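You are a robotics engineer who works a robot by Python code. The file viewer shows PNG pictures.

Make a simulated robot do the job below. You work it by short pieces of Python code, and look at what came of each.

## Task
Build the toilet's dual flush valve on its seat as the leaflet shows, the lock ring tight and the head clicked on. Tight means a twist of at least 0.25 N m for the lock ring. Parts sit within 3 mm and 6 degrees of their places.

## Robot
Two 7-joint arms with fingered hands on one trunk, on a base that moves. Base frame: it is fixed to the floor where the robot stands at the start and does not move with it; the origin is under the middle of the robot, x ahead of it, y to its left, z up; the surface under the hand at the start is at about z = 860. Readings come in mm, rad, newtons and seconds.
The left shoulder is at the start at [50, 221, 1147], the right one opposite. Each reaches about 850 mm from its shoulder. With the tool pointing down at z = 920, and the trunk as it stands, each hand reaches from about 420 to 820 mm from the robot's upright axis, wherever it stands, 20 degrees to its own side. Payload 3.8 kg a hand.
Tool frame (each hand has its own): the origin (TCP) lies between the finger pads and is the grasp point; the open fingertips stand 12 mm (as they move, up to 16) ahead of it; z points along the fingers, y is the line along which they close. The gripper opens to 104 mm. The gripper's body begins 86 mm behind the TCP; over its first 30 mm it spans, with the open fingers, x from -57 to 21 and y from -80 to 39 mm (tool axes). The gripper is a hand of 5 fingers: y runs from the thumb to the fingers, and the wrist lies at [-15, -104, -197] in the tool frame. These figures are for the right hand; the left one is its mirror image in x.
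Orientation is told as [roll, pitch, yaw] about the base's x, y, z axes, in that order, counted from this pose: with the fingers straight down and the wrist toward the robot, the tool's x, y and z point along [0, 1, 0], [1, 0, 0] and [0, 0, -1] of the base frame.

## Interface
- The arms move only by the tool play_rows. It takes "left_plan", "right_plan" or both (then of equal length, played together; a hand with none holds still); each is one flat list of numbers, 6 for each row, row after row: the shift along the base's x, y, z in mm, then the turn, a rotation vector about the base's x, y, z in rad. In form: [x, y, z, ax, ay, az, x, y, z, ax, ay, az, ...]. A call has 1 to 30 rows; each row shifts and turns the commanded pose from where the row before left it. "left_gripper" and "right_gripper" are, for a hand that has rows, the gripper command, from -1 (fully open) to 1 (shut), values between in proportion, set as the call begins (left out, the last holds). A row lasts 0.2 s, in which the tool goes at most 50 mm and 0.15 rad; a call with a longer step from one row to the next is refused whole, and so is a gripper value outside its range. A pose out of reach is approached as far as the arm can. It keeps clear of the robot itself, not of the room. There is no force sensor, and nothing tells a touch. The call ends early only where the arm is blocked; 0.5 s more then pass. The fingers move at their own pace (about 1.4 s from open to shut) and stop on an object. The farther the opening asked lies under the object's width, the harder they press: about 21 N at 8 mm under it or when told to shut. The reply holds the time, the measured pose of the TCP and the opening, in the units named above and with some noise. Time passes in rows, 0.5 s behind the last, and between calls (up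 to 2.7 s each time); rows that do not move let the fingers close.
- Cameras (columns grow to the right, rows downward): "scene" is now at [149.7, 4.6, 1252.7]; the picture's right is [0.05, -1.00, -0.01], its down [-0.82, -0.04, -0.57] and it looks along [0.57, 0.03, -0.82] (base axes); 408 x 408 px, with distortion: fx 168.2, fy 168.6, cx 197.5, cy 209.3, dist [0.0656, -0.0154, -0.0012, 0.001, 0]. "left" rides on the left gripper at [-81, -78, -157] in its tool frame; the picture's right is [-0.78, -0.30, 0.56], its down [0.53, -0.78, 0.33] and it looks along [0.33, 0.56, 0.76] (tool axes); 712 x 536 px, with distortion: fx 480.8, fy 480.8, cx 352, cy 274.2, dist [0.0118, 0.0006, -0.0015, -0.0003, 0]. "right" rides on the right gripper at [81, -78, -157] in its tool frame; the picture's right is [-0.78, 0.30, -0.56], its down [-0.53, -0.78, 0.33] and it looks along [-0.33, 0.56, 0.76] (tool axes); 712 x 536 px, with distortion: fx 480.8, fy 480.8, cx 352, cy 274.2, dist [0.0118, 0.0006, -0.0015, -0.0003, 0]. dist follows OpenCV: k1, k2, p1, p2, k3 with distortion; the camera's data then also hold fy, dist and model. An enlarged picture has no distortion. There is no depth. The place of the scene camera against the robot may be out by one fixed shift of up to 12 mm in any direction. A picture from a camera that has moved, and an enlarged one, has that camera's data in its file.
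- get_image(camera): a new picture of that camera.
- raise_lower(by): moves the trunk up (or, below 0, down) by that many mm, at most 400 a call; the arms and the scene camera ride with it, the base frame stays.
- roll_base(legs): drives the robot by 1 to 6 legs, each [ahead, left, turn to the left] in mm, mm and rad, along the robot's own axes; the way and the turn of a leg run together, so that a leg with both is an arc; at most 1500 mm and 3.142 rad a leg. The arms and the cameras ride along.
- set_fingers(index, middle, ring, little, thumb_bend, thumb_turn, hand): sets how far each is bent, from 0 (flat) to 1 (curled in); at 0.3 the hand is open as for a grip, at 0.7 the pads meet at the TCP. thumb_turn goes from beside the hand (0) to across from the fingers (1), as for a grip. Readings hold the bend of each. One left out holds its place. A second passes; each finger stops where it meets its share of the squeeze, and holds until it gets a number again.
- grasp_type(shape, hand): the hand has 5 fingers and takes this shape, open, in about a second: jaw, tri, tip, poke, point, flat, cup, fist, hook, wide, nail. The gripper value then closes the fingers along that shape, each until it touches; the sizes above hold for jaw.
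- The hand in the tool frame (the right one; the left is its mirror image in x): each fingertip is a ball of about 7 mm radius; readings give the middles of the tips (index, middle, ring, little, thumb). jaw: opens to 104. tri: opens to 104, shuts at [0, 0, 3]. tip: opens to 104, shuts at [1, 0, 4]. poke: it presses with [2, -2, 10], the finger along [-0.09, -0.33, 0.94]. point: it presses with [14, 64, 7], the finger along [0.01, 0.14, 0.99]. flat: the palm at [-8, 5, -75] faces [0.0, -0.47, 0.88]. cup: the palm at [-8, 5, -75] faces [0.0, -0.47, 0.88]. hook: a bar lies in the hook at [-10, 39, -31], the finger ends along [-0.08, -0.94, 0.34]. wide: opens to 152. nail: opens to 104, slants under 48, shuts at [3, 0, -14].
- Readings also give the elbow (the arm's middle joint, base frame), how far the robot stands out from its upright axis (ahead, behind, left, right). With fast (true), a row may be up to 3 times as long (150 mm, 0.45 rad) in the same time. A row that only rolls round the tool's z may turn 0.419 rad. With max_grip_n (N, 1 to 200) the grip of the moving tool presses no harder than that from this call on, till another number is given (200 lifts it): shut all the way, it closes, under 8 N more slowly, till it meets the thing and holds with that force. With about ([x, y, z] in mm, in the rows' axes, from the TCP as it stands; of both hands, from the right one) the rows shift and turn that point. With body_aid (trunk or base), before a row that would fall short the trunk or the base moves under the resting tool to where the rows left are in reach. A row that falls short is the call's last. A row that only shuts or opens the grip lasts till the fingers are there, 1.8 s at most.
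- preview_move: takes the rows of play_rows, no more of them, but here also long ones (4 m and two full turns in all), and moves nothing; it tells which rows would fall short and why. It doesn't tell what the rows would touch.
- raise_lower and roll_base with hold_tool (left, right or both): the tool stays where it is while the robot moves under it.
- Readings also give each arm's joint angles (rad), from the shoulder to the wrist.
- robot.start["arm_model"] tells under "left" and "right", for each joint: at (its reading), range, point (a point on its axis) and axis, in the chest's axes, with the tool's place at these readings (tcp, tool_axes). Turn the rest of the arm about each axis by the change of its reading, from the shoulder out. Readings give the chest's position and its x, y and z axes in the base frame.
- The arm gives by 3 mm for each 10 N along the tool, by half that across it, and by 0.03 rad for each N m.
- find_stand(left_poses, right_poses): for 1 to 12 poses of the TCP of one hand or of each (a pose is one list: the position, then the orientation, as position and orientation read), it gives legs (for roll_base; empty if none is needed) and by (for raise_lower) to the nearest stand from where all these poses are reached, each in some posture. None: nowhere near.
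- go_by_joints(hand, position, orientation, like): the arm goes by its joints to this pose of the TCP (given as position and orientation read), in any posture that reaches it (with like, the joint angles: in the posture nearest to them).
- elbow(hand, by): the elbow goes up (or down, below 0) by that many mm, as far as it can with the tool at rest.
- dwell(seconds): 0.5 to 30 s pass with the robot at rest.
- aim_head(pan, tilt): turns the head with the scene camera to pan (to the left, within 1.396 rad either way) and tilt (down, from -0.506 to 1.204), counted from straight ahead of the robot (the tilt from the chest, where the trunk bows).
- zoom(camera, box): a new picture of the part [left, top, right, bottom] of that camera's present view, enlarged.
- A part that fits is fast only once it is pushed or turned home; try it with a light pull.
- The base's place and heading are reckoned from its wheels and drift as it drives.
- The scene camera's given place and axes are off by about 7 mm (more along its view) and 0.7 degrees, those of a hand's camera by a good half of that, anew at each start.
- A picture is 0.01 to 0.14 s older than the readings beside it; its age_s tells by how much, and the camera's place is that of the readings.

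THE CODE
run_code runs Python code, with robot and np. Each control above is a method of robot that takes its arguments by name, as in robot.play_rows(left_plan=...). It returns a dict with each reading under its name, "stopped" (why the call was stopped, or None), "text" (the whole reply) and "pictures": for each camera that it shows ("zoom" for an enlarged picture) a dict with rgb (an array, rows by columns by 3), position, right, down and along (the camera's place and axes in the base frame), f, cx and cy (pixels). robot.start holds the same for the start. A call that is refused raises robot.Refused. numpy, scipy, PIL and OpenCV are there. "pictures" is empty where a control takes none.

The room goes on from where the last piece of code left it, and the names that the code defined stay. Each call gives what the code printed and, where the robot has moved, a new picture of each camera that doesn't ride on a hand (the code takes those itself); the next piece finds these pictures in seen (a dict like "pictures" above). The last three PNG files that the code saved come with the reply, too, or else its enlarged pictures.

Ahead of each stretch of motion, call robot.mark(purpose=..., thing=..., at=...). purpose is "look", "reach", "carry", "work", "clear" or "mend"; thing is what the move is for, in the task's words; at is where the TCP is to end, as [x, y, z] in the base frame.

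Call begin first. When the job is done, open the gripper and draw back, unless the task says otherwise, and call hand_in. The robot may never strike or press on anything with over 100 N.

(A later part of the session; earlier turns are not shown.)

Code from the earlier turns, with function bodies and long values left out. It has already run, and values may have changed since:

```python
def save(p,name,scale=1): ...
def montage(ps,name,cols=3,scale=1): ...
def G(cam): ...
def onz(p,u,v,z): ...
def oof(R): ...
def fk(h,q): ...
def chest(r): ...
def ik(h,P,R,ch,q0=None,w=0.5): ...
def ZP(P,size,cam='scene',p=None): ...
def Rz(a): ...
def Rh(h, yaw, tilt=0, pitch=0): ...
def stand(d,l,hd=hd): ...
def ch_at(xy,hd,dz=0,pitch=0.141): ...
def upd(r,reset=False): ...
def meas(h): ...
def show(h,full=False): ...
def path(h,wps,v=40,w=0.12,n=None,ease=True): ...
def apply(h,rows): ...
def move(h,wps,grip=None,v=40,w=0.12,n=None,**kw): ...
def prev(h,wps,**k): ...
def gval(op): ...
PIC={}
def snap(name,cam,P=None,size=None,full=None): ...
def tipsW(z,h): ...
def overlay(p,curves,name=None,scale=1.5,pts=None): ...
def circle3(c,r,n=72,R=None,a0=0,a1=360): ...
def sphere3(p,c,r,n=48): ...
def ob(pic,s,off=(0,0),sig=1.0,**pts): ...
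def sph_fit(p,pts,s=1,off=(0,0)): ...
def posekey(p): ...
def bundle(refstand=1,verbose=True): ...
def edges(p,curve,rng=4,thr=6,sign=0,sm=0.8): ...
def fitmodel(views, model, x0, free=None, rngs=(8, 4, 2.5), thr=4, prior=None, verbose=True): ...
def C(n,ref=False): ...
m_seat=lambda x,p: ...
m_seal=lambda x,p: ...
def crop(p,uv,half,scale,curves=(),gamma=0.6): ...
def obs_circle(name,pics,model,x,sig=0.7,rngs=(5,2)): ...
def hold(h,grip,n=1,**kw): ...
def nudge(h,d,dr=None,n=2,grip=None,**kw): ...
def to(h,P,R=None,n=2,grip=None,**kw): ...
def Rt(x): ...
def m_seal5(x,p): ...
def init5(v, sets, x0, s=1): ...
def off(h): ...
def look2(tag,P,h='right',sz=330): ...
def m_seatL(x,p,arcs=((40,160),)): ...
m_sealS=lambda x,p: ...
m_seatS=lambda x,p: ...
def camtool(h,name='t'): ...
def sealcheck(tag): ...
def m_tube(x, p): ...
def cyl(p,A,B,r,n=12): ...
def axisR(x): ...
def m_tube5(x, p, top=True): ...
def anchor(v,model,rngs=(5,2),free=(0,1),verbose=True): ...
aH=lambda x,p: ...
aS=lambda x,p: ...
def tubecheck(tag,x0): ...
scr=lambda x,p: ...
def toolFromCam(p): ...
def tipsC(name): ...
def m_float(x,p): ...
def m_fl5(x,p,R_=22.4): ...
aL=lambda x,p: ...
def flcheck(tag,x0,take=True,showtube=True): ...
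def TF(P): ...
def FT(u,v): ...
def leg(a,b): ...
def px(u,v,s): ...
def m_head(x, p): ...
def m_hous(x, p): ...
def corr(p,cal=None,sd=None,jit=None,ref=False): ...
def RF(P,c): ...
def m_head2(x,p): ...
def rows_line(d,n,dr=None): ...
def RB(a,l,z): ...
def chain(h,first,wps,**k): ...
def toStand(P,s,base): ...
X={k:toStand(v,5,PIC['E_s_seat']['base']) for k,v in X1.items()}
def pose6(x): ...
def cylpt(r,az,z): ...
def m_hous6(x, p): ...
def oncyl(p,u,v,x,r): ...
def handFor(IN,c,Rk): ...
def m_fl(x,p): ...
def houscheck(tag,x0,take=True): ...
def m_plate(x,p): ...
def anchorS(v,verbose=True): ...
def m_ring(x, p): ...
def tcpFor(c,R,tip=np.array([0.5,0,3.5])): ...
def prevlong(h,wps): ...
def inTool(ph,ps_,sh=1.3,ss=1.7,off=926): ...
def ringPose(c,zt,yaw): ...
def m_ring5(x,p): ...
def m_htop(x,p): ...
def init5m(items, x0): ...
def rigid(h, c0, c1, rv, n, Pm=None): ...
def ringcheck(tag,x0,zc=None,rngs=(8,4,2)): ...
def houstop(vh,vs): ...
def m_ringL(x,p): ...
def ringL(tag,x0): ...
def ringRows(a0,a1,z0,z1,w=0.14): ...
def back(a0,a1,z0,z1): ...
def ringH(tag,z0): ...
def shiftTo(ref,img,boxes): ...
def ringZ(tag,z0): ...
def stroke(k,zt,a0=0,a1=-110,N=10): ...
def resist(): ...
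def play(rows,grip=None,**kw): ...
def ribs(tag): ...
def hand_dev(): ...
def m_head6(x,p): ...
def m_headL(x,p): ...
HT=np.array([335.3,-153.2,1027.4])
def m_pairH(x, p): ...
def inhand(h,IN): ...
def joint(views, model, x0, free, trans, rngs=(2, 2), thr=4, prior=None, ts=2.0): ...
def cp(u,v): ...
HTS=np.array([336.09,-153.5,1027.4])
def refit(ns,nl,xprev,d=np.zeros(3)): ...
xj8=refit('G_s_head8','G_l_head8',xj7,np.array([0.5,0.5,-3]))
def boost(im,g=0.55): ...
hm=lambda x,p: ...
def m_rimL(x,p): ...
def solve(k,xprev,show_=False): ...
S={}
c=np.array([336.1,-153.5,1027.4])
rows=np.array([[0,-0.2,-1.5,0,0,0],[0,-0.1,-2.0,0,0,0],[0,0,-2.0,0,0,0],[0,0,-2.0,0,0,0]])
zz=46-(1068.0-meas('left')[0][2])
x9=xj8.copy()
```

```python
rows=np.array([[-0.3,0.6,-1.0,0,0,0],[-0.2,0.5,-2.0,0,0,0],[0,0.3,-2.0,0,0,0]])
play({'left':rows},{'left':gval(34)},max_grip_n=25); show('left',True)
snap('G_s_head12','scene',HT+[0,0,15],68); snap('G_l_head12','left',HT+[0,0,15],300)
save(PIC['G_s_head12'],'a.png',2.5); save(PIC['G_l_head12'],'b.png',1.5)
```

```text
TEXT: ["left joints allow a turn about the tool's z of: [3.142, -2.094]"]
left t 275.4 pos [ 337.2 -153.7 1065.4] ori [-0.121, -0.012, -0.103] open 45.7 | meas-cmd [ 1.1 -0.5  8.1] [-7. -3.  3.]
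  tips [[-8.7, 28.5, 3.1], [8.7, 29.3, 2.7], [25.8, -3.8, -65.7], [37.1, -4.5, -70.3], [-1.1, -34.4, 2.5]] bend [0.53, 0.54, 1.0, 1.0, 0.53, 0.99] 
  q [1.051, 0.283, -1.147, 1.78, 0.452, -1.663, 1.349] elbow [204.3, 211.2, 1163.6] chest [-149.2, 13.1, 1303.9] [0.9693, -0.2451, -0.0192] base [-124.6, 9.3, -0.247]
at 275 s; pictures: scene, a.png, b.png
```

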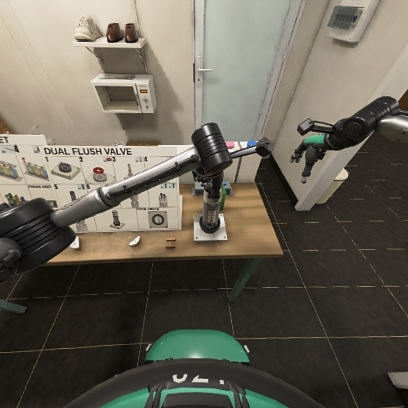

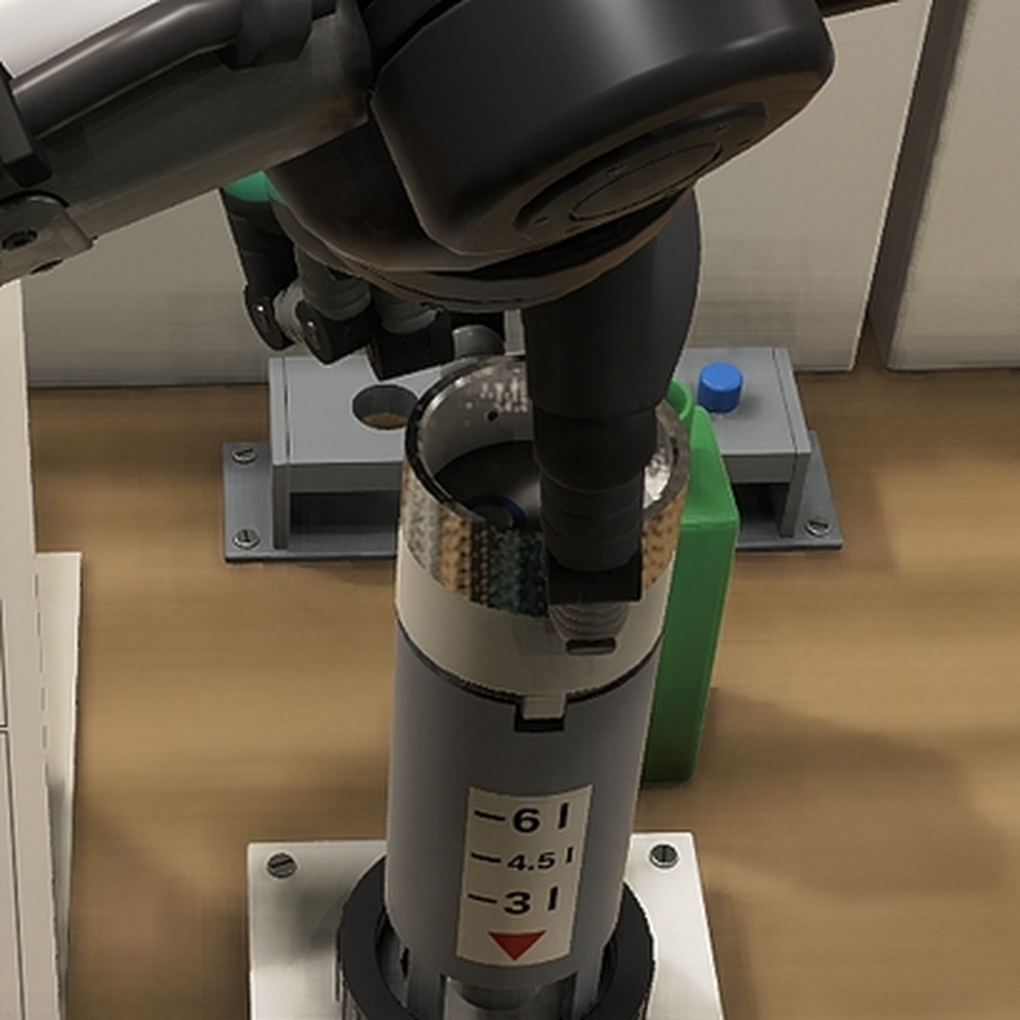

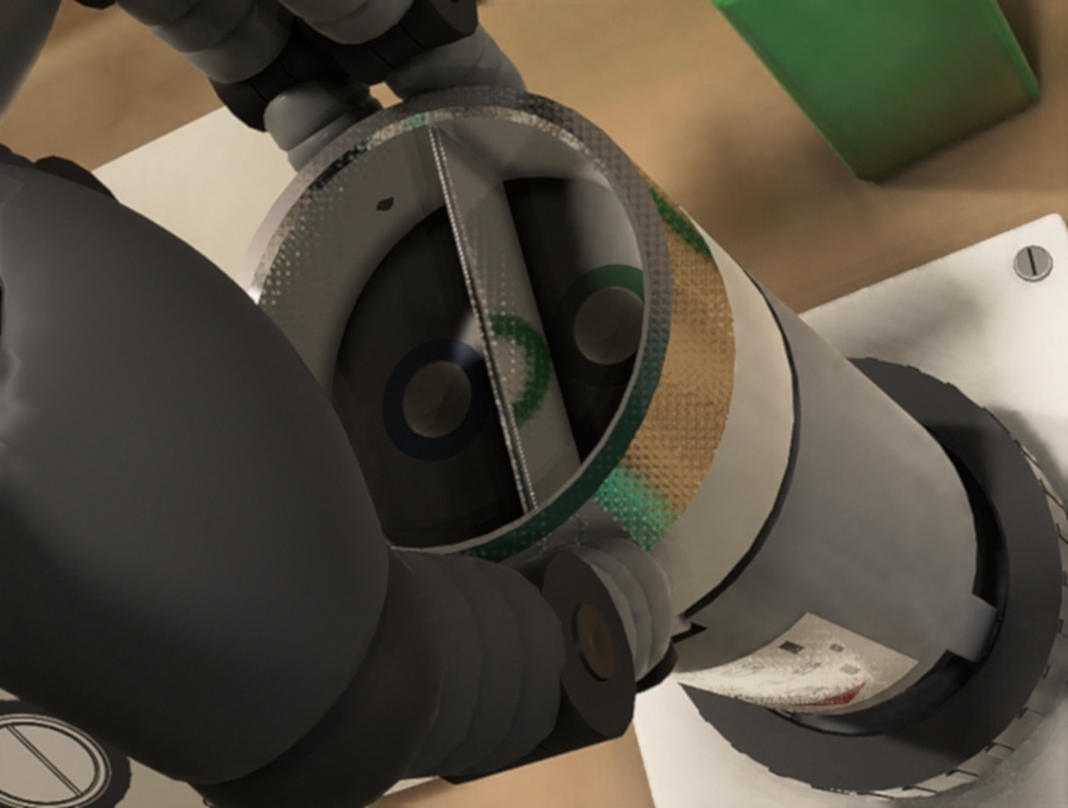

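```python
rows=np.array([[-0.3,0.2,-2.0,0,0,0],[-0.2,0.1,-2.0,0,0,0],[0,0,-1.0,0,0,0]])
play({'left':rows}); show('left',True)
snap('G_s_head13','scene',HT+[0,0,15],68); snap('G_l_head13','left',HT+[0,0,15],300)
save(PIC['G_s_head13'],'a.png',2.5); save(PIC['G_l_head13'],'b.png',1.5)
```

```text
TEXT: ["left joints allow a turn about the tool's z of: [3.142, -2.094]"]
left t 276.2 pos [ 337.  -152.6 1063.1] ori [-0.12, -0.018, -0.104] open 45.2 | meas-cmd [ 1.4  0.3 10.8] [-7. -9.  2.]
  tips [[-8.7, 28.5, 3.1], [8.7, 29.3, 2.7], [25.8, -3.8, -65.7], [37.1, -4.5, -70.3], [-1.1, -34.4, 2.5]] bend [0.53, 0.54, 1.0, 1.0, 0.55, 1.0] 
  q [1.045, 0.286, -1.15, 1.78, 0.443, -1.655, 1.351] elbow [201.5, 211.5, 1162.4] chest [-151.4, 14.2, 1302.6] [0.9693, -0.2451, -0.0182] base [-124.7, 9.4, -0.247]
at 276 s; pictures: scene, a.png, b.png
```

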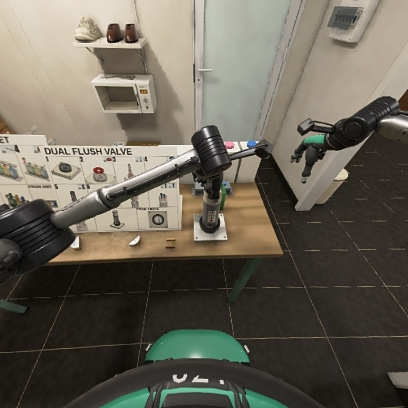

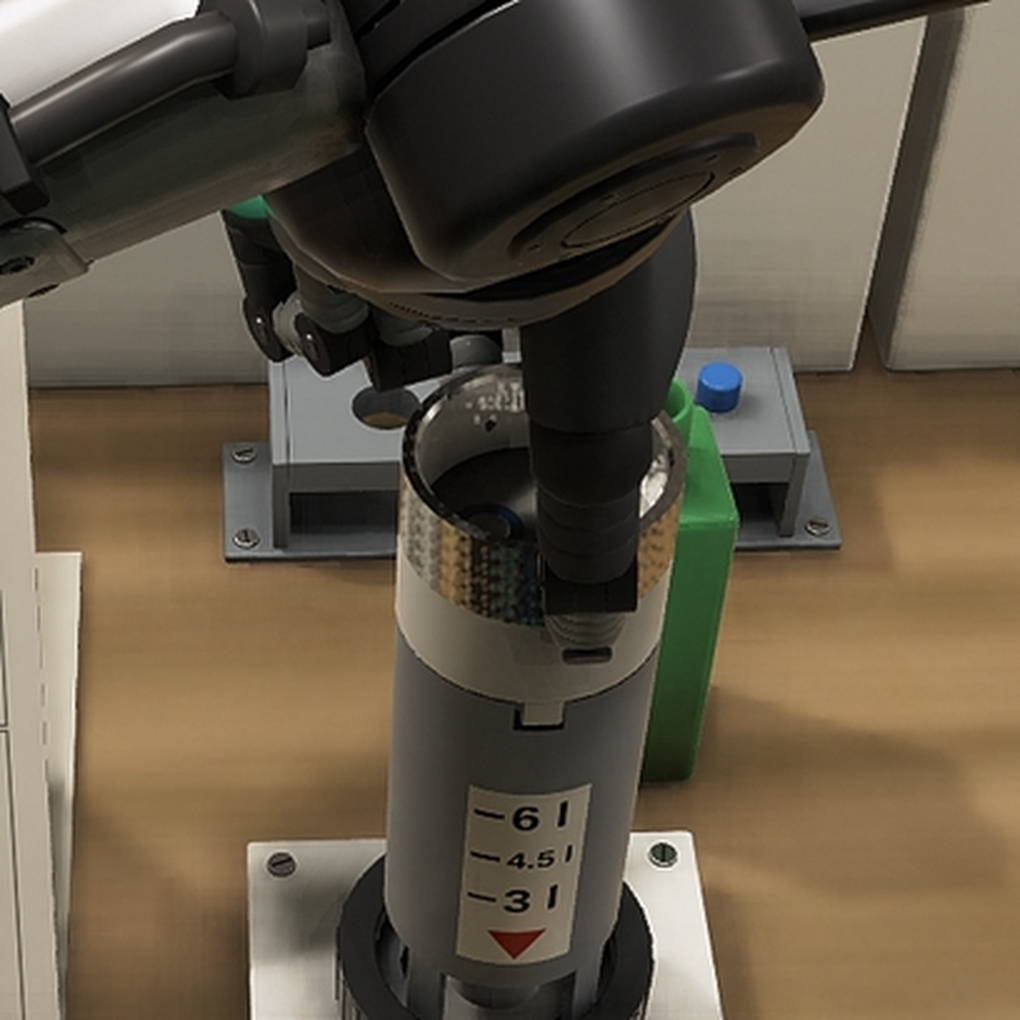

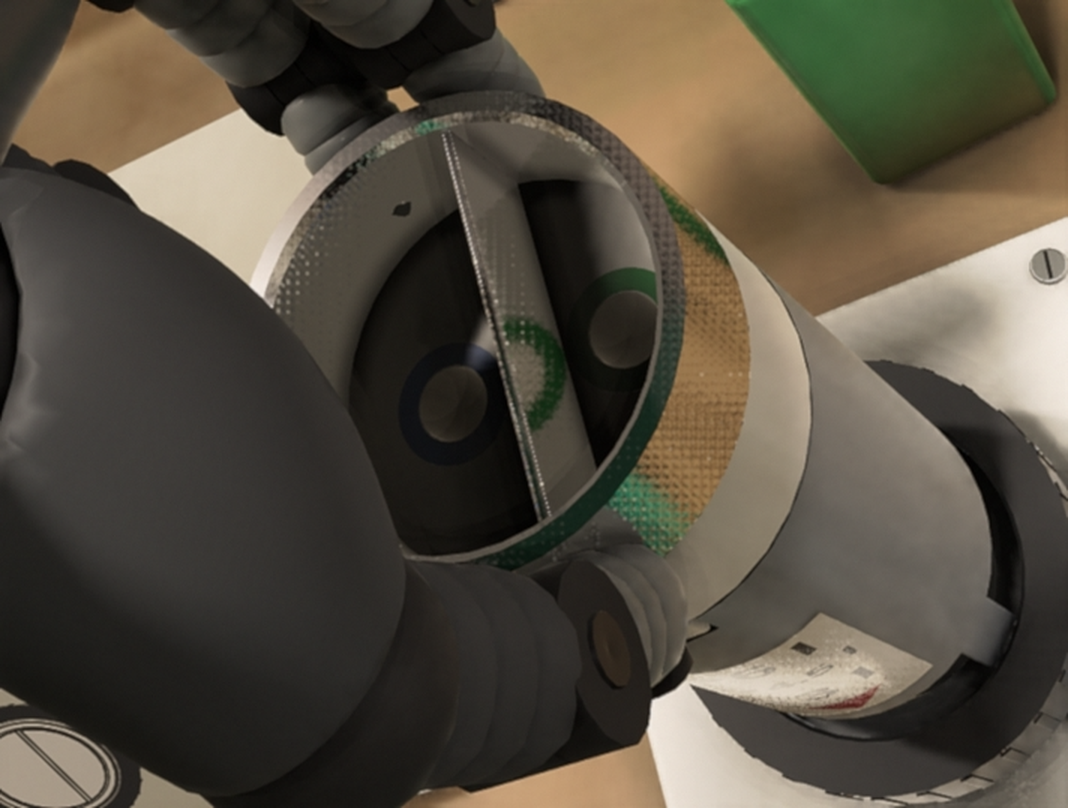

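```python
rows=np.array([[0.3,-0.4,4,0,0,0],[0.3,-0.4,4,0,0,0],[0.2,-0.3,3,0,0,0],[0,0,2,0,0,0]])
play({'left':rows}); show('left',True)
snap('G_s_head14','scene',HT+[0,0,15],68); snap('G_l_head14','left',HT+[0,0,15],300)
save(PIC['G_s_head14'],'a.png',2.5); save(PIC['G_l_head14'],'b.png',1.5)
print(shiftTo(PIC['G_s_head13'],PIC['G_s_head14'],[((160,190,210,262),8),((170,300,250,390),8),((200,278,232,296),4)]))
```

```text
TEXT: ["left joints allow a turn about the tool's z of: [3.142, -2.094]"]
left t 277.1 pos [ 336.6 -152.3 1065.8] ori [-0.112, -0.009, -0.105] open 43.5 | meas-cmd [0.2 1.7 0.5] [ 2. -1.  1.]
  tips [[-8.6, 28.9, 4.2], [8.7, 28.5, 2.4], [25.8, -3.8, -65.7], [37.1, -4.5, -70.3], [-0.3, -35.1, 3.3]] bend [0.54, 0.54, 1.0, 1.0, 0.54, 1.0] 
  q [1.063, 0.288, -1.159, 1.78, 0.464, -1.663, 1.356] elbow [205.0, 211.2, 1169.0] chest [-149.2, 13.6, 1303.7] [0.9693, -0.2452, -0.0198] base [-124.7, 9.3, -0.247]
[(-2.0, 3.0, 0.94), (-0.5, 1.0, 0.98), (-0.75, 1.25, 0.96)]
at 277 s; pictures: scene, a.png, b.png
```

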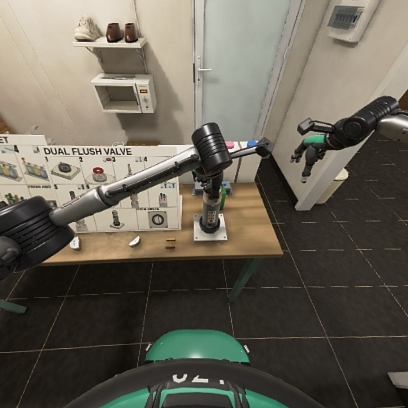

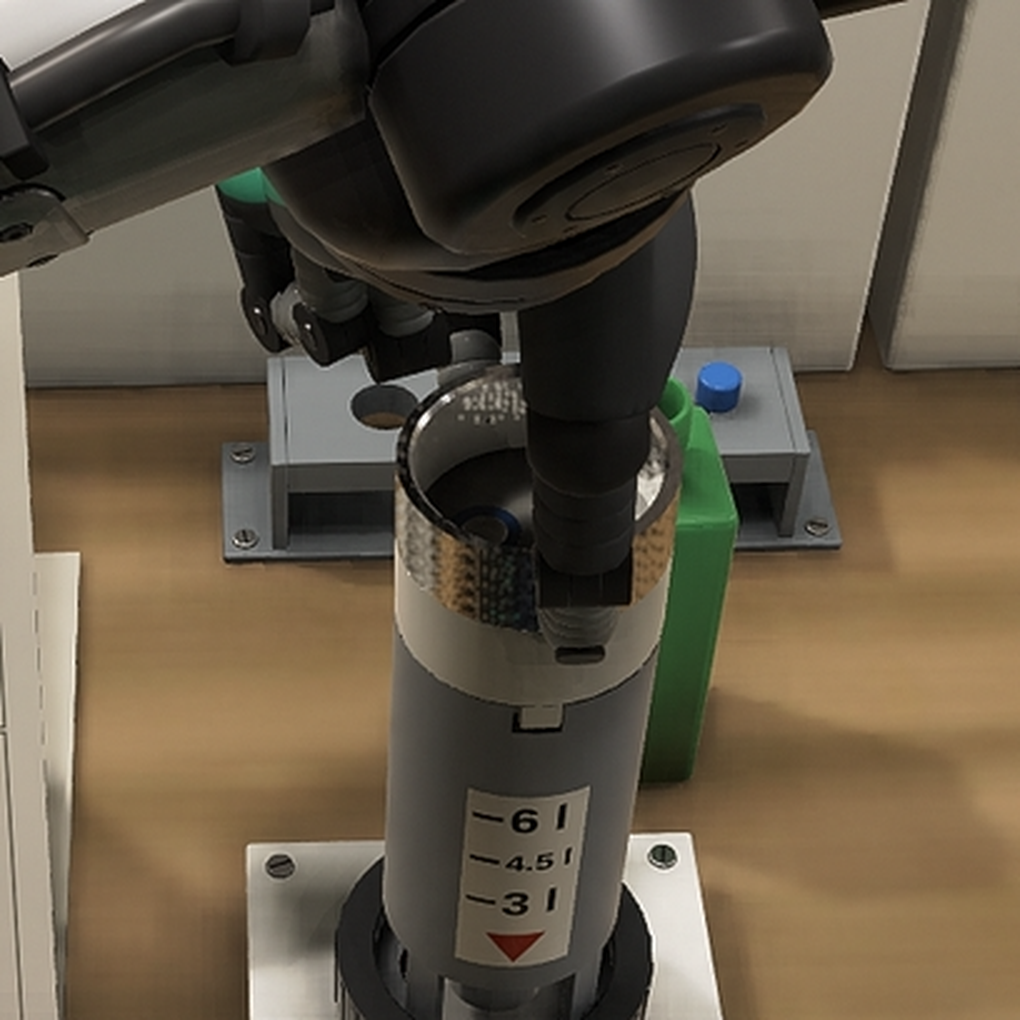

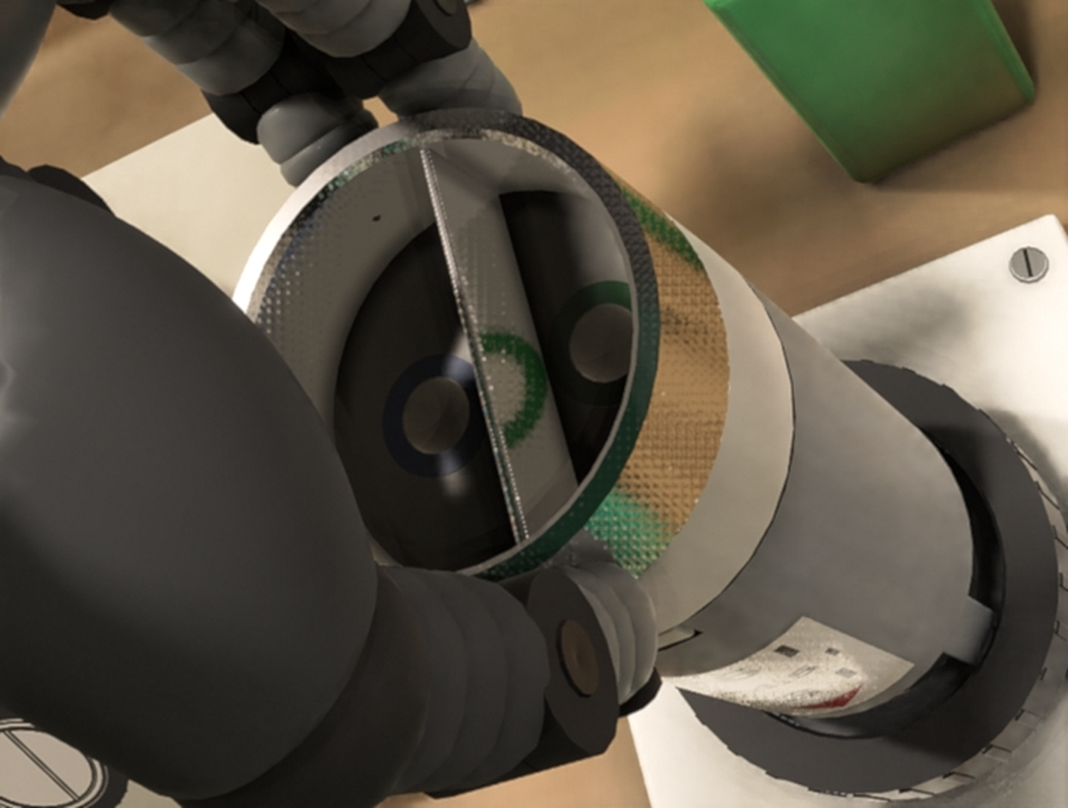

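```python
rows=np.array([[0,0.4,1.8,0,0,0],[0,0.3,1.7,0,0,0]])
play({'left':rows}); show('left',True)
snap('G_s_head15','scene',HT+[0,0,15],68); snap('G_l_head15','left',HT+[0,0,15],300)
save(PIC['G_s_head15'],'a.png',2.5); save(PIC['G_l_head15'],'b.png',1.5)
print(shiftTo(PIC['G_s_head14'],PIC['G_s_head15'],[((160,190,210,262),8),((170,300,250,390),8),((200,278,232,296),4)]))
```

```text
TEXT: ["left joints allow a turn about the tool's z of: [3.142, -2.094]"]
left t 277.8 pos [ 337.2 -153.3 1065.1] ori [-0.114, -0.012, -0.103] open 44.1 | meas-cmd [ 0.8 -0.  -3.7] [-0. -4.  3.]
  tips [[-7.9, 26.7, 4.3], [8.7, 28.5, 2.4], [25.8, -3.8, -65.7], [37.1, -4.5, -70.3], [0.3, -36.3, 3.0]] bend [0.55, 0.55, 1.0, 1.0, 0.52, 1.0] 
  q [1.065, 0.29, -1.157, 1.785, 0.464, -1.667, 1.356] elbow [205.0, 211.2, 1169.0] chest [-148.9, 13.3, 1303.8] [0.9693, -0.2451, -0.02] base [-124.7, 9.3, -0.247]
[(-1.25, 1.75, 0.94), (-0.25, 0.25, 0.99), (-0.25, 0.0, 0.97)]
at 278 s; pictures: scene, a.png, b.png
```

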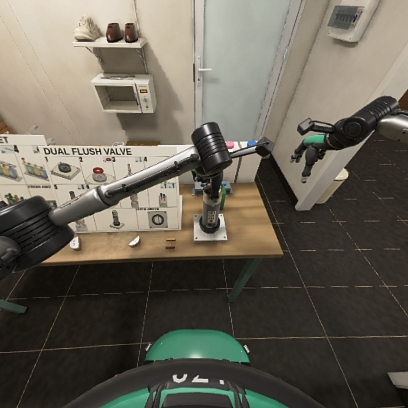

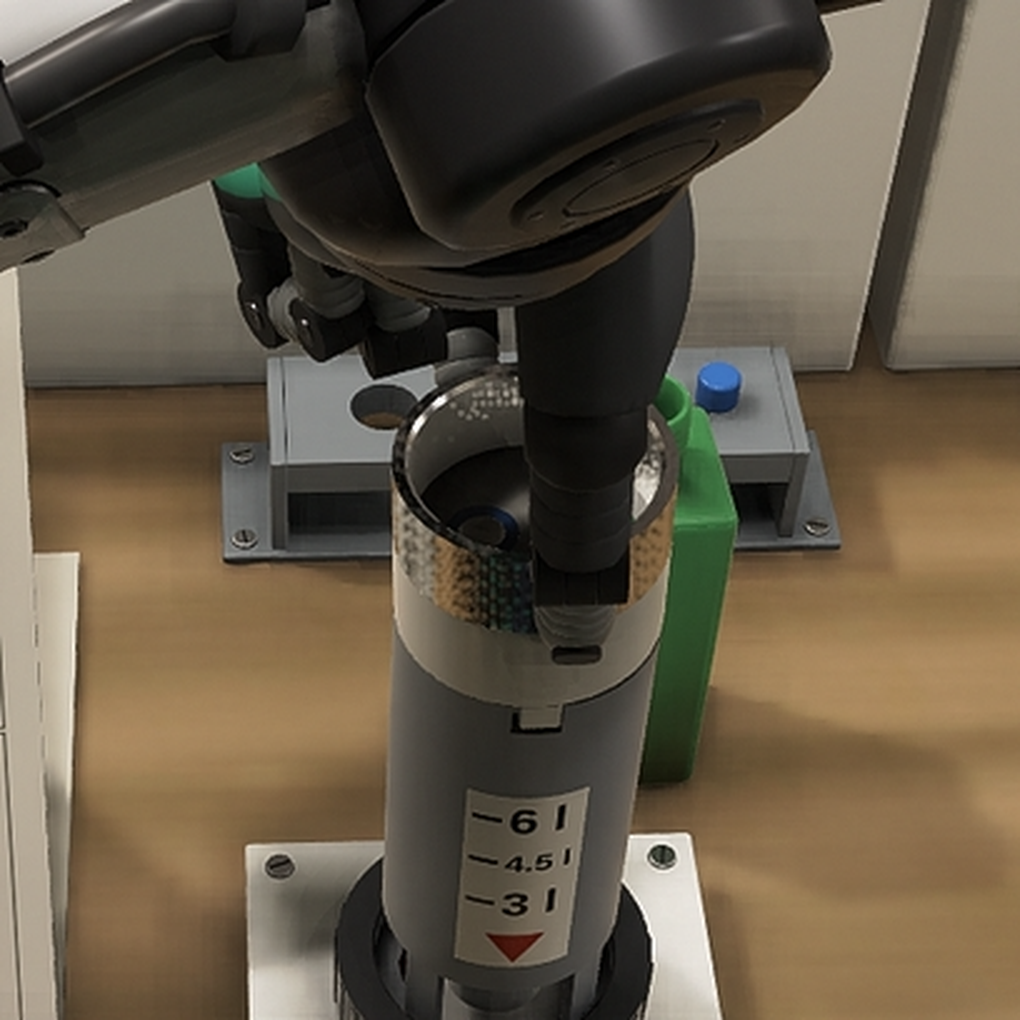

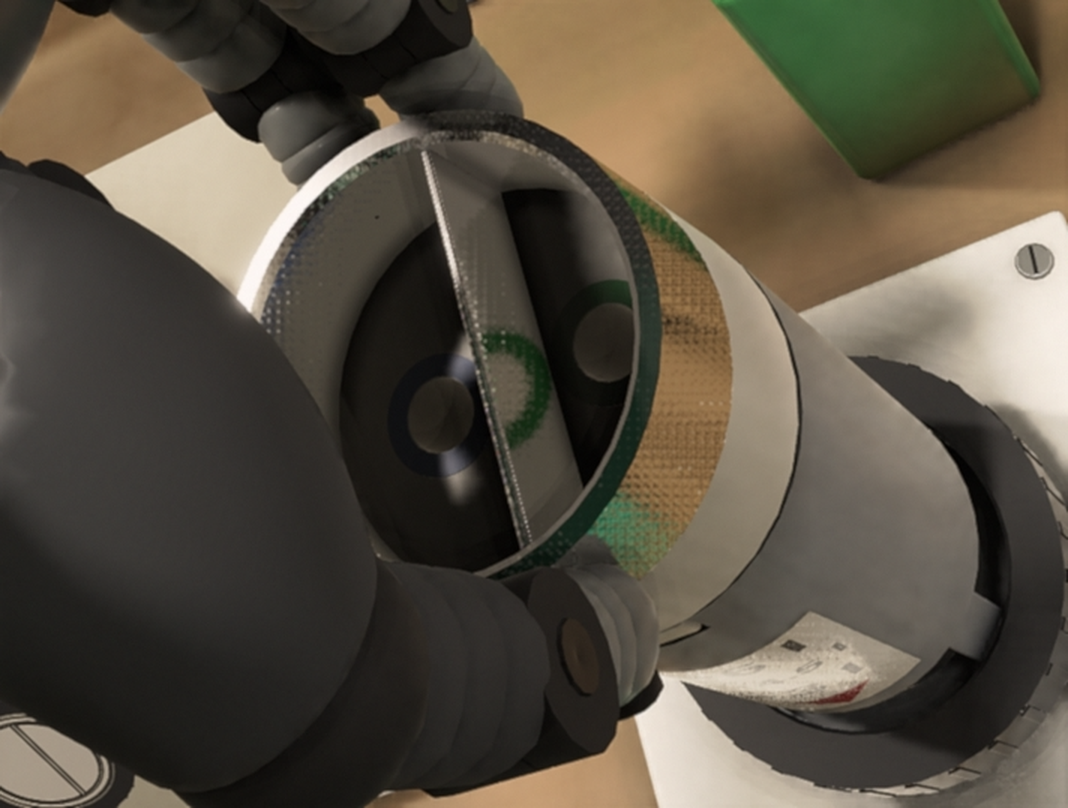

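```python
p=G('scene'); pc=corr(dict(p,cam='scene'))
bS=onz(pc,134,240,872); bL=onz(pc,75,242,872); print(bS,bL,X['Gr'],X['Bl'],X['bSdot'])
snap('H_s_bS','scene',bS,40,full=p); snap('H_s_bL','scene',bL,50,full=p)
montage([PIC['H_s_bS'],PIC['H_s_bL'],PIC['0_s_bS'],PIC['0_s_bL']],'a.png',2,1.4)
save(PIC['A_l_bS'],'b.png',1.2)
print([k for k in PIC if 'rod' in k or 'leaf' in k or k.startswith('0_')])
```

```text
[343.62 126.08 872.  ] [384.19 323.1  872.  ] [ 531.42 -239.22  907.58] [ 523.76 -278.63  907.58] [335.39 120.81 877.73]
['0_s_seat2', '0_s_ring2', '0_s_tube2', '0_s_seal', '0_s_bS', '0_s_bL', '0_s_fl', '0_s_seat3', '0_s_tube3', '0_r_full', 'A_r3_rods']
at 278 s; pictures: a.png, b.png
```

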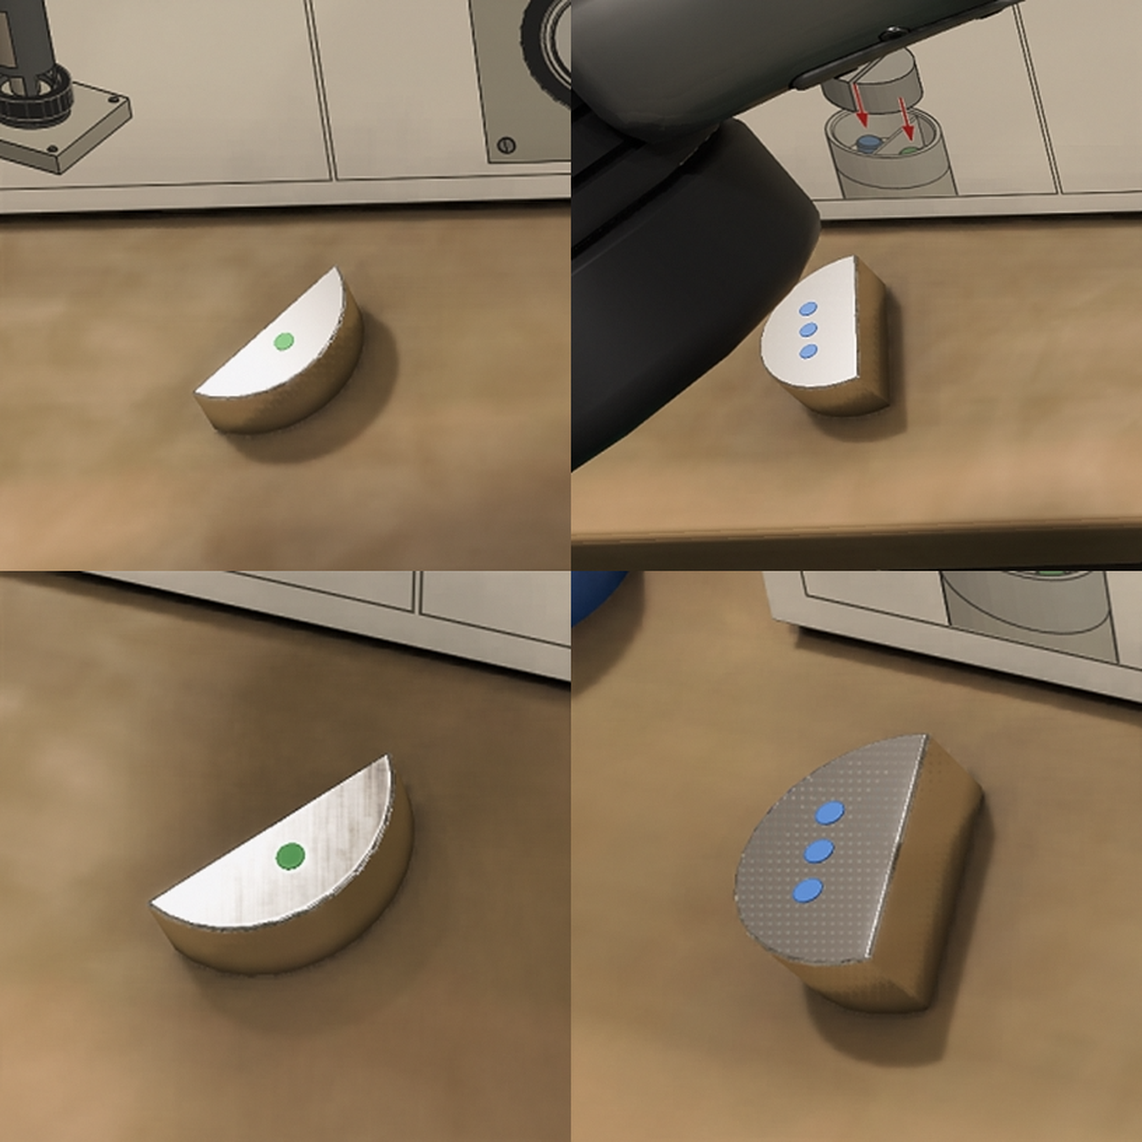

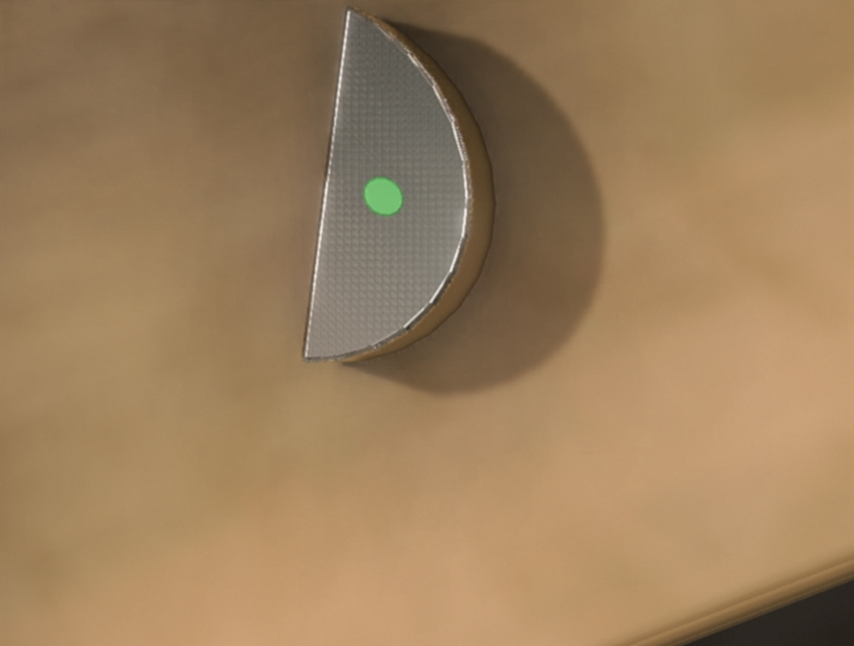

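```python
def m_btn(x,p,parts='tb'):
    # circle centre of the top, tilt, apex direction, R, flat offset, height
    c,R=pose6(x); r,f,h=x[6:9]; a=R[:,2]; o=R.T@(np.array(p['position'])-c)
    A=np.degrees(np.arccos(f/r)); w=np.sqrt(r*r-f*f)
    L=[circle3(c,r,36,R,a0=-A+3,a1=A-3), c+np.linspace([f,-w+2,0],[f,w-2,0],20)@R.T]
    if 'b' in parts:
        az=np.degrees(np.arctan2(o[1],o[0])); a0,a1=max(-A+3,az-75),min(A-3,az+75)
        if a1-a0>15: L.append(circle3(c-a*h,r,20,R,a0=a0,a1=a1))
        if o[0]<f-10: L.append(c+np.linspace([f,-w+2,-h],[f,w-2,-h],20)@R.T)
    return L
def btn_init(v,s,c1,c2,ap,z):
    A,B,Pp=[onz(v,*px(*q,s),z) for q in (c1,c2,ap)]
    m=(A+B)/2; e=(B-A)/np.linalg.norm(B-A); n=np.array([-e[1],e[0],0]); n*=np.sign((Pp-m)@n)
    M=np.array([[2*q[0],2*q[1],1] for q in (A,B,Pp)]); sol=np.linalg.solve(M,[q[0]**2+q[1]**2 for q in (A,B,Pp)])
    c=np.array([sol[0],sol[1],z]); r=np.linalg.norm(A-c)
    return np.r_[c,0,0,np.arctan2(n[1],n[0]),r,(m-c)@n,z-860]
vS=C('H_s_bS'); vL=C('H_s_bL')
xS=btn_init(vS,1.4,(195,393),(336,266),(305,367),878); print(xS,np.degrees(xS[5]))
xL=btn_init(vL,1.4,(855-571.2,256),(858-571.2,376),(762-571.2,345),878); print(xL,np.degrees(xL[5]))
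v0S=C('0_s_bS',True); v0L=C('0_s_bL',True); vAS=C('A_l_bS',True)
print(btn_init(v0S,1.4,(150,905-571.2),(388,754-571.2),(330,892-571.2),878))
print(btn_init(v0L,1.4,(927-571.2,735-571.2),(870-571.2,958-571.2),(740-571.2,860-571.2),878))
print(btn_init(vAS,1.2,(348,8),(304,359),(468,200),878))
xS=fitmodel([vS],m_btn,xS,free=[0,1,5,6,7,8],rngs=[3,2]); xL=fitmodel([vL],m_btn,xL,free=[0,1,5,6,7,8],rngs=[3,2])
print(np.degrees([xS[5],xL[5]]))
montage([overlay(vS,m_btn(xS,vS),None,1.8),overlay(vL,m_btn(xL,vL),None,1.8)],'a.png',2)
save(PIC['A_r3_rods'],'b.png',1.3)
```

```text
[345.37 129.88 878.     0.     0.    -2.44  23.52   7.35  18.  ] -139.5854034864132
[377.83 311.57 878.     0.     0.     1.77  23.04  -2.94  18.  ] 101.66241483327413
[342.42 128.36 878.     0.     0.    -2.42  23.55   7.46  18.  ]
[372.37 310.53 878.     0.     0.     1.8   23.35  -3.37  18.  ]
[341.87 128.24 878.     0.     0.    -2.43  23.35   6.51  18.  ]
code135:4: RuntimeWarning: invalid value encountered in arccos
  A=np.degrees(np.arccos(f/r)); w=np.sqrt(r*r-f*f)
code135:4: RuntimeWarning: invalid value encountered in sqrt
  A=np.degrees(np.arccos(f/r)); w=np.sqrt(r*r-f*f)
fit [345.05 129.66 878.     0.     0.    -2.44  23.06   6.59  19.59] n 72 med 0.16
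fit [378.16 311.86 878.     0.     0.     1.77  23.09  -2.85  19.59] n 82 med 0.11
[-139.79  101.58]
at 278 s; pictures: a.png, b.png
```

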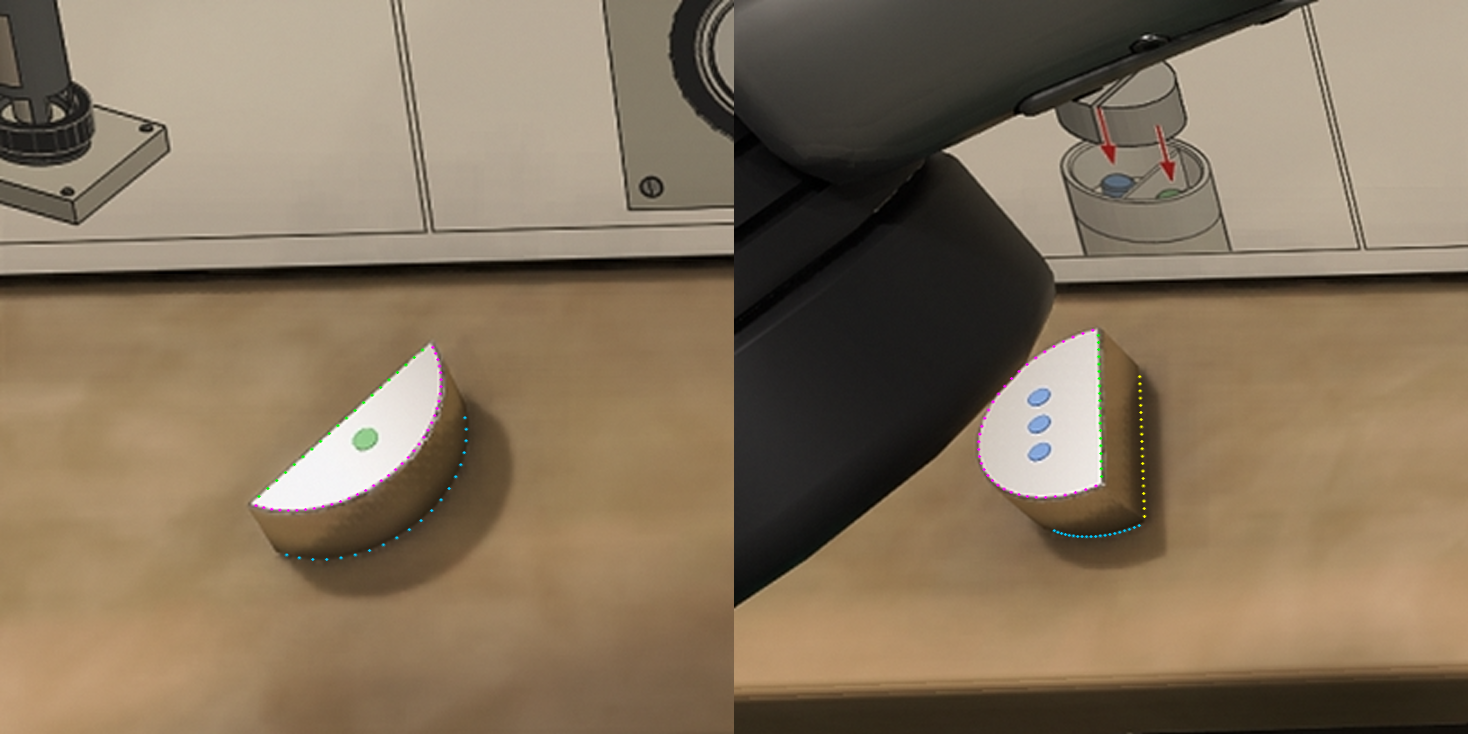

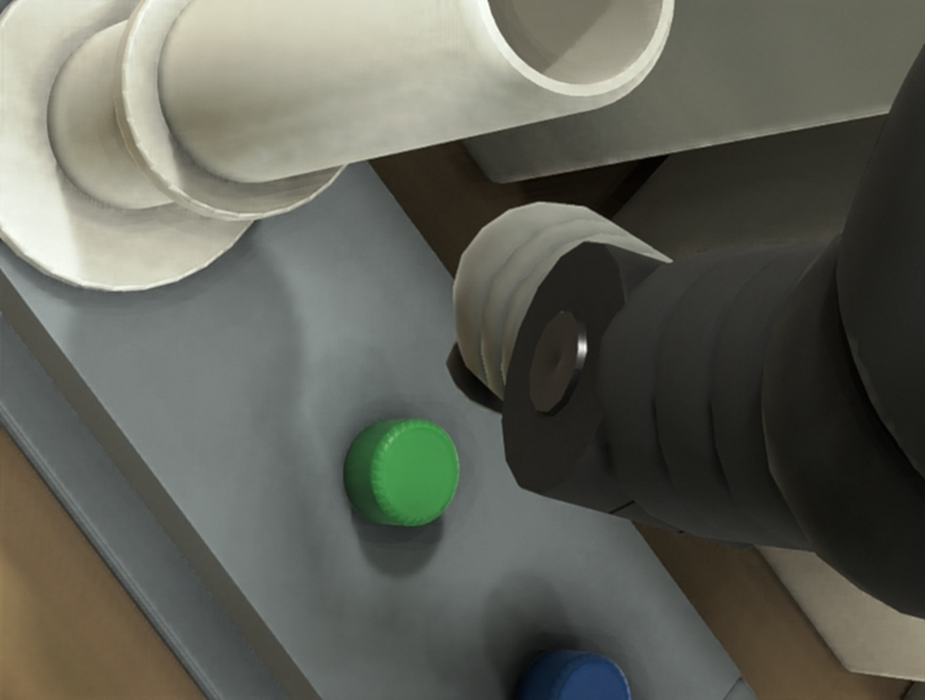

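```python
TH=np.radians(-11.3)
Gr=X['Gr']; Bl=X['Bl']
Rr=Rh('right',TH,0,np.radians(3))
HD=np.array([335.6,-153.3,1069.3])
prevlong('right',[(Gr+[-10,0,100],Rr),(Gr+[0,0,2],Rr),(Gr+[0,0,120],Rr),(HD+[0,-13,70],Rh('right',np.radians(70),0,np.radians(3))),(HD+[0,-13,10],Rh('right',np.radians(70),0,np.radians(3)))])
R8=Rh('right',np.radians(78),np.radians(-15),0); print(R8)
prevlong('right',[(Gr+[-10,0,100],R8),(Gr+[0,0,2],R8)])
snap('H_s_rack','scene',np.array([560,-260,950.]),70)
save(PIC['H_s_rack'],'a.png',2.5)
print([k for k in PIC if k.startswith('A_r') or k.startswith('A_s')])
```

```text
every row is in reach
right fingertips at the last pose, as now bent (base frame): [[347.0, -114.0, 1078.0], [364.0, -120.0, 1078.0], [357.0, -185.0, 1135.0], [367.0, -190.0, 1141.0], [319.0, -218.0, 1074.0]]
[[-0.94  0.21  0.25]
 [ 0.2   0.98 -0.05]
 [-0.26  0.   -0.97]]
right hand would fall short: row 1, 2 (row 1: the arm is stretched; short by 30.0 mm and 0.175 rad; the last pose is in reach with the trunk moved by -150.0 mm; with body_aid the robot looks for a place from which the rows are in reach)
right fingertips at the last pose, as now bent (base frame): [[536.0, -187.0, 904.0], [553.0, -190.0, 908.0], [541.0, -249.0, 970.0], [550.0, -252.0, 979.0], [522.0, -293.0, 907.0]]
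['A_s_seat', 'A_s_seal', 'A_s_rack', 'A_s_ring', 'A_r_ring', 'A_r_rack', 'A_r1_full', 'A_r1_seat', 'A_r1_tube', 'A_r1_tips', 'A_r1_thumb', 'A_s1_thumb', 'A_r_full', 'A_r2_full', 'A_r2_seal', 'A_r2_seat', 'A_s2_seal', 'A_r2_tips', 'A_r2_thumb', 'A_r3_rods', 'A_r3_full', 'A_s3_seat', 'A_s_fl', 'A_s_bL', 'A_s_bS', 'A_s4_tube', 'A_s5_tube']
at 278 s; pictures: scene, a.png
```

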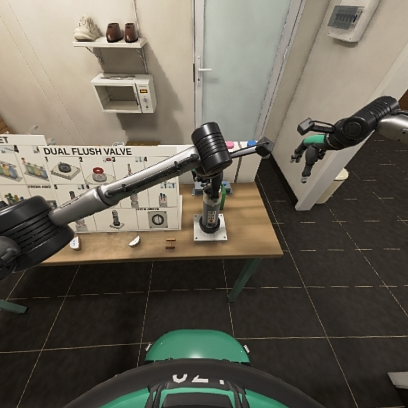

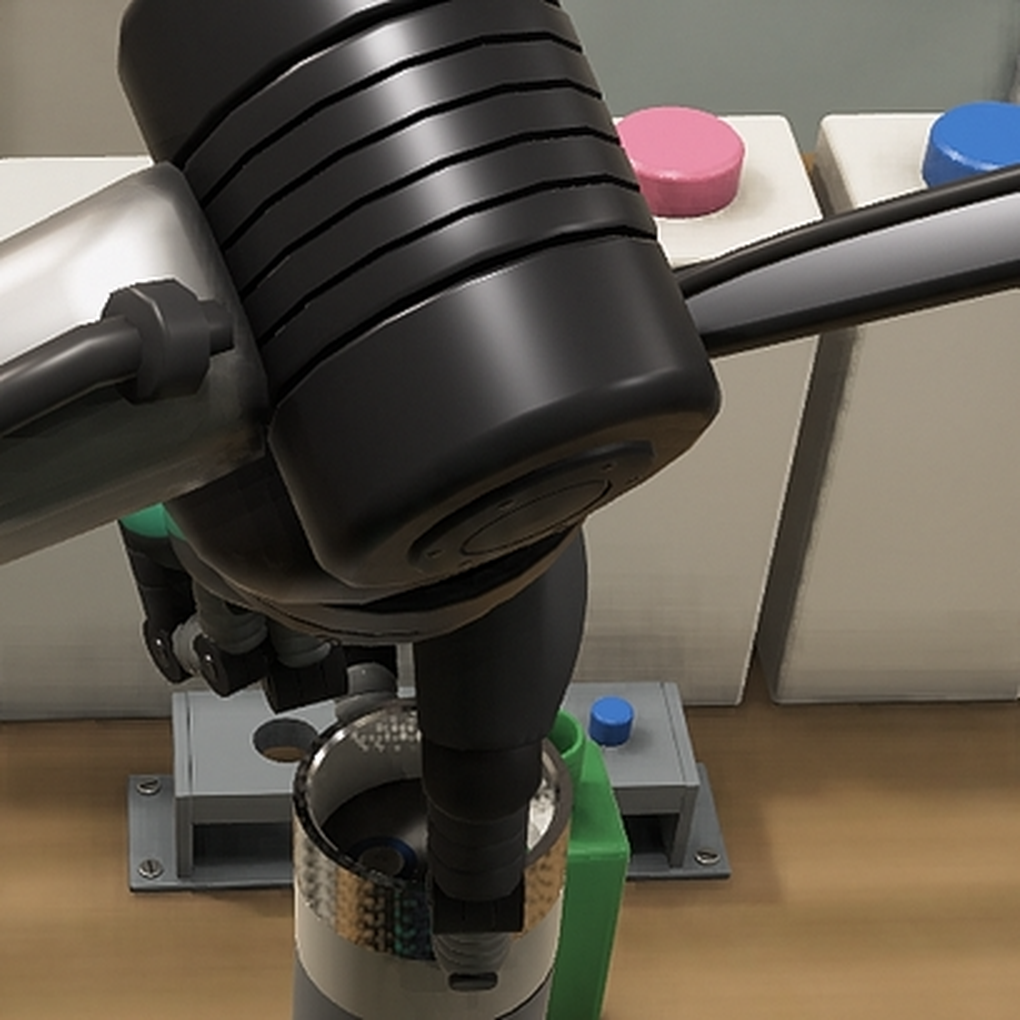

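```python
robot.mark(purpose='clear',thing='head',at=[366.0,322.0,1010.0])
hold('left',gval(74))
RL=Rh('left',np.radians(11.6))
rowsL=path('left',[(np.array([337,-149,1110.]),Rh('left',-0.1,0,0)),(np.array([342,-60,1135.]),Rh('left',-0.05)),(np.array([360,230,1080.]),RL),(np.array([366,322,1010.]),RL)],v=42)
print(len(rowsL))
robot.mark(purpose='reach',thing='green rod',at=[float(v) for v in Gr+[0,0,2]])
upd(robot.grasp_type(shape='tip',hand='right'))
nT=np.array([np.cos(TH),np.sin(TH),0]); lT=np.array([-np.sin(TH),np.cos(TH),0])
hov=Gr-15*nT+[0,0,80]
n=len(rowsL)
rowsR=np.r_[np.zeros((3,6)),path('right',[(np.array([480,-300,1040.]),Rr),(hov,Rr)],n=n-3)]
play({'left':rowsL,'right':rowsR},{'right':gval(26)}); show('left'); show('right',True)
snap('I_r_full','right'); snap('I_r_rod','right',Gr,220); snap('I_s_hand','scene',hov+[0,0,10],90); snap('I_s_head','scene',HD-[0,0,20],68)
save(PIC['I_r_full'],'a.png',1.5); save(PIC['I_s_hand'],'b.png',2.5); save(PIC['I_s_head'],'c.png',2.5)
```

```text
TEXT: ["left joints allow a turn about the tool's z of: [3.142, -2.094]"]
left t 279.6 pos [ 336.7 -152.1 1069.2] ori [-0.116, -0.011, -0.104] open 74.1 | meas-cmd [0.3 1.2 0.4] [-2. -2.  2.]
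  tips [[-8.8, 43.1, 3.7], [9.3, 44.2, 3.9], [25.3, -6.3, -55.2], [36.1, -7.9, -61.5], [0.0, -44.9, 3.0]] bend [0.42, 0.42, 0.95, 0.97, 0.42, 0.99] 
  q [1.068, 0.29, -1.152, 1.784, 0.469, -1.669, 1.353] elbow [205.3, 210.6, 1173.1] chest [-149.3, 13.9, 1303.8] [0.9693, -0.2451, -0.0196] base [-124.6, 9.3, -0.247]
15
TEXT: ["left joints allow a turn about the tool's z of: [0.524, -2.094]", "right joints allow a turn about the tool's z of: [0.698, -0.698]"]
left t 284.7 pos [ 365.6  322.1 1011. ] ori [-0.001, -0.003, 0.201] open 74.1 | meas-cmd [-0.4  0.1  1. ] [-0. -3. -1.]
right t 284.7 pos [ 517.1 -239.1  989.2] ori [-0.002, -0.05, -0.198] open 25.3 | meas-cmd [ 0.4 -2.8  1.6] [-1.  3. -1.]
  tips [[0.5, 19.5, 4.3], [-8.4, -3.7, -47.0], [-25.1, -7.0, -55.7], [-35.8, -8.3, -62.1], [0.1, -21.6, 2.7]] bend [0.6, 0.93, 0.95, 0.96, 0.61, 1.0] 
  q [1.344, 0.281, -1.501, 0.923, 0.895, -0.885, 0.803] elbow [95.6, -328.7, 1232.6] chest [-149.9, 13.8, 1302.4] [0.9693, -0.2451, -0.0201] base [-124.7, 9.4, -0.247]
at 285 s; pictures: scene, a.png, b.png, c.png
```

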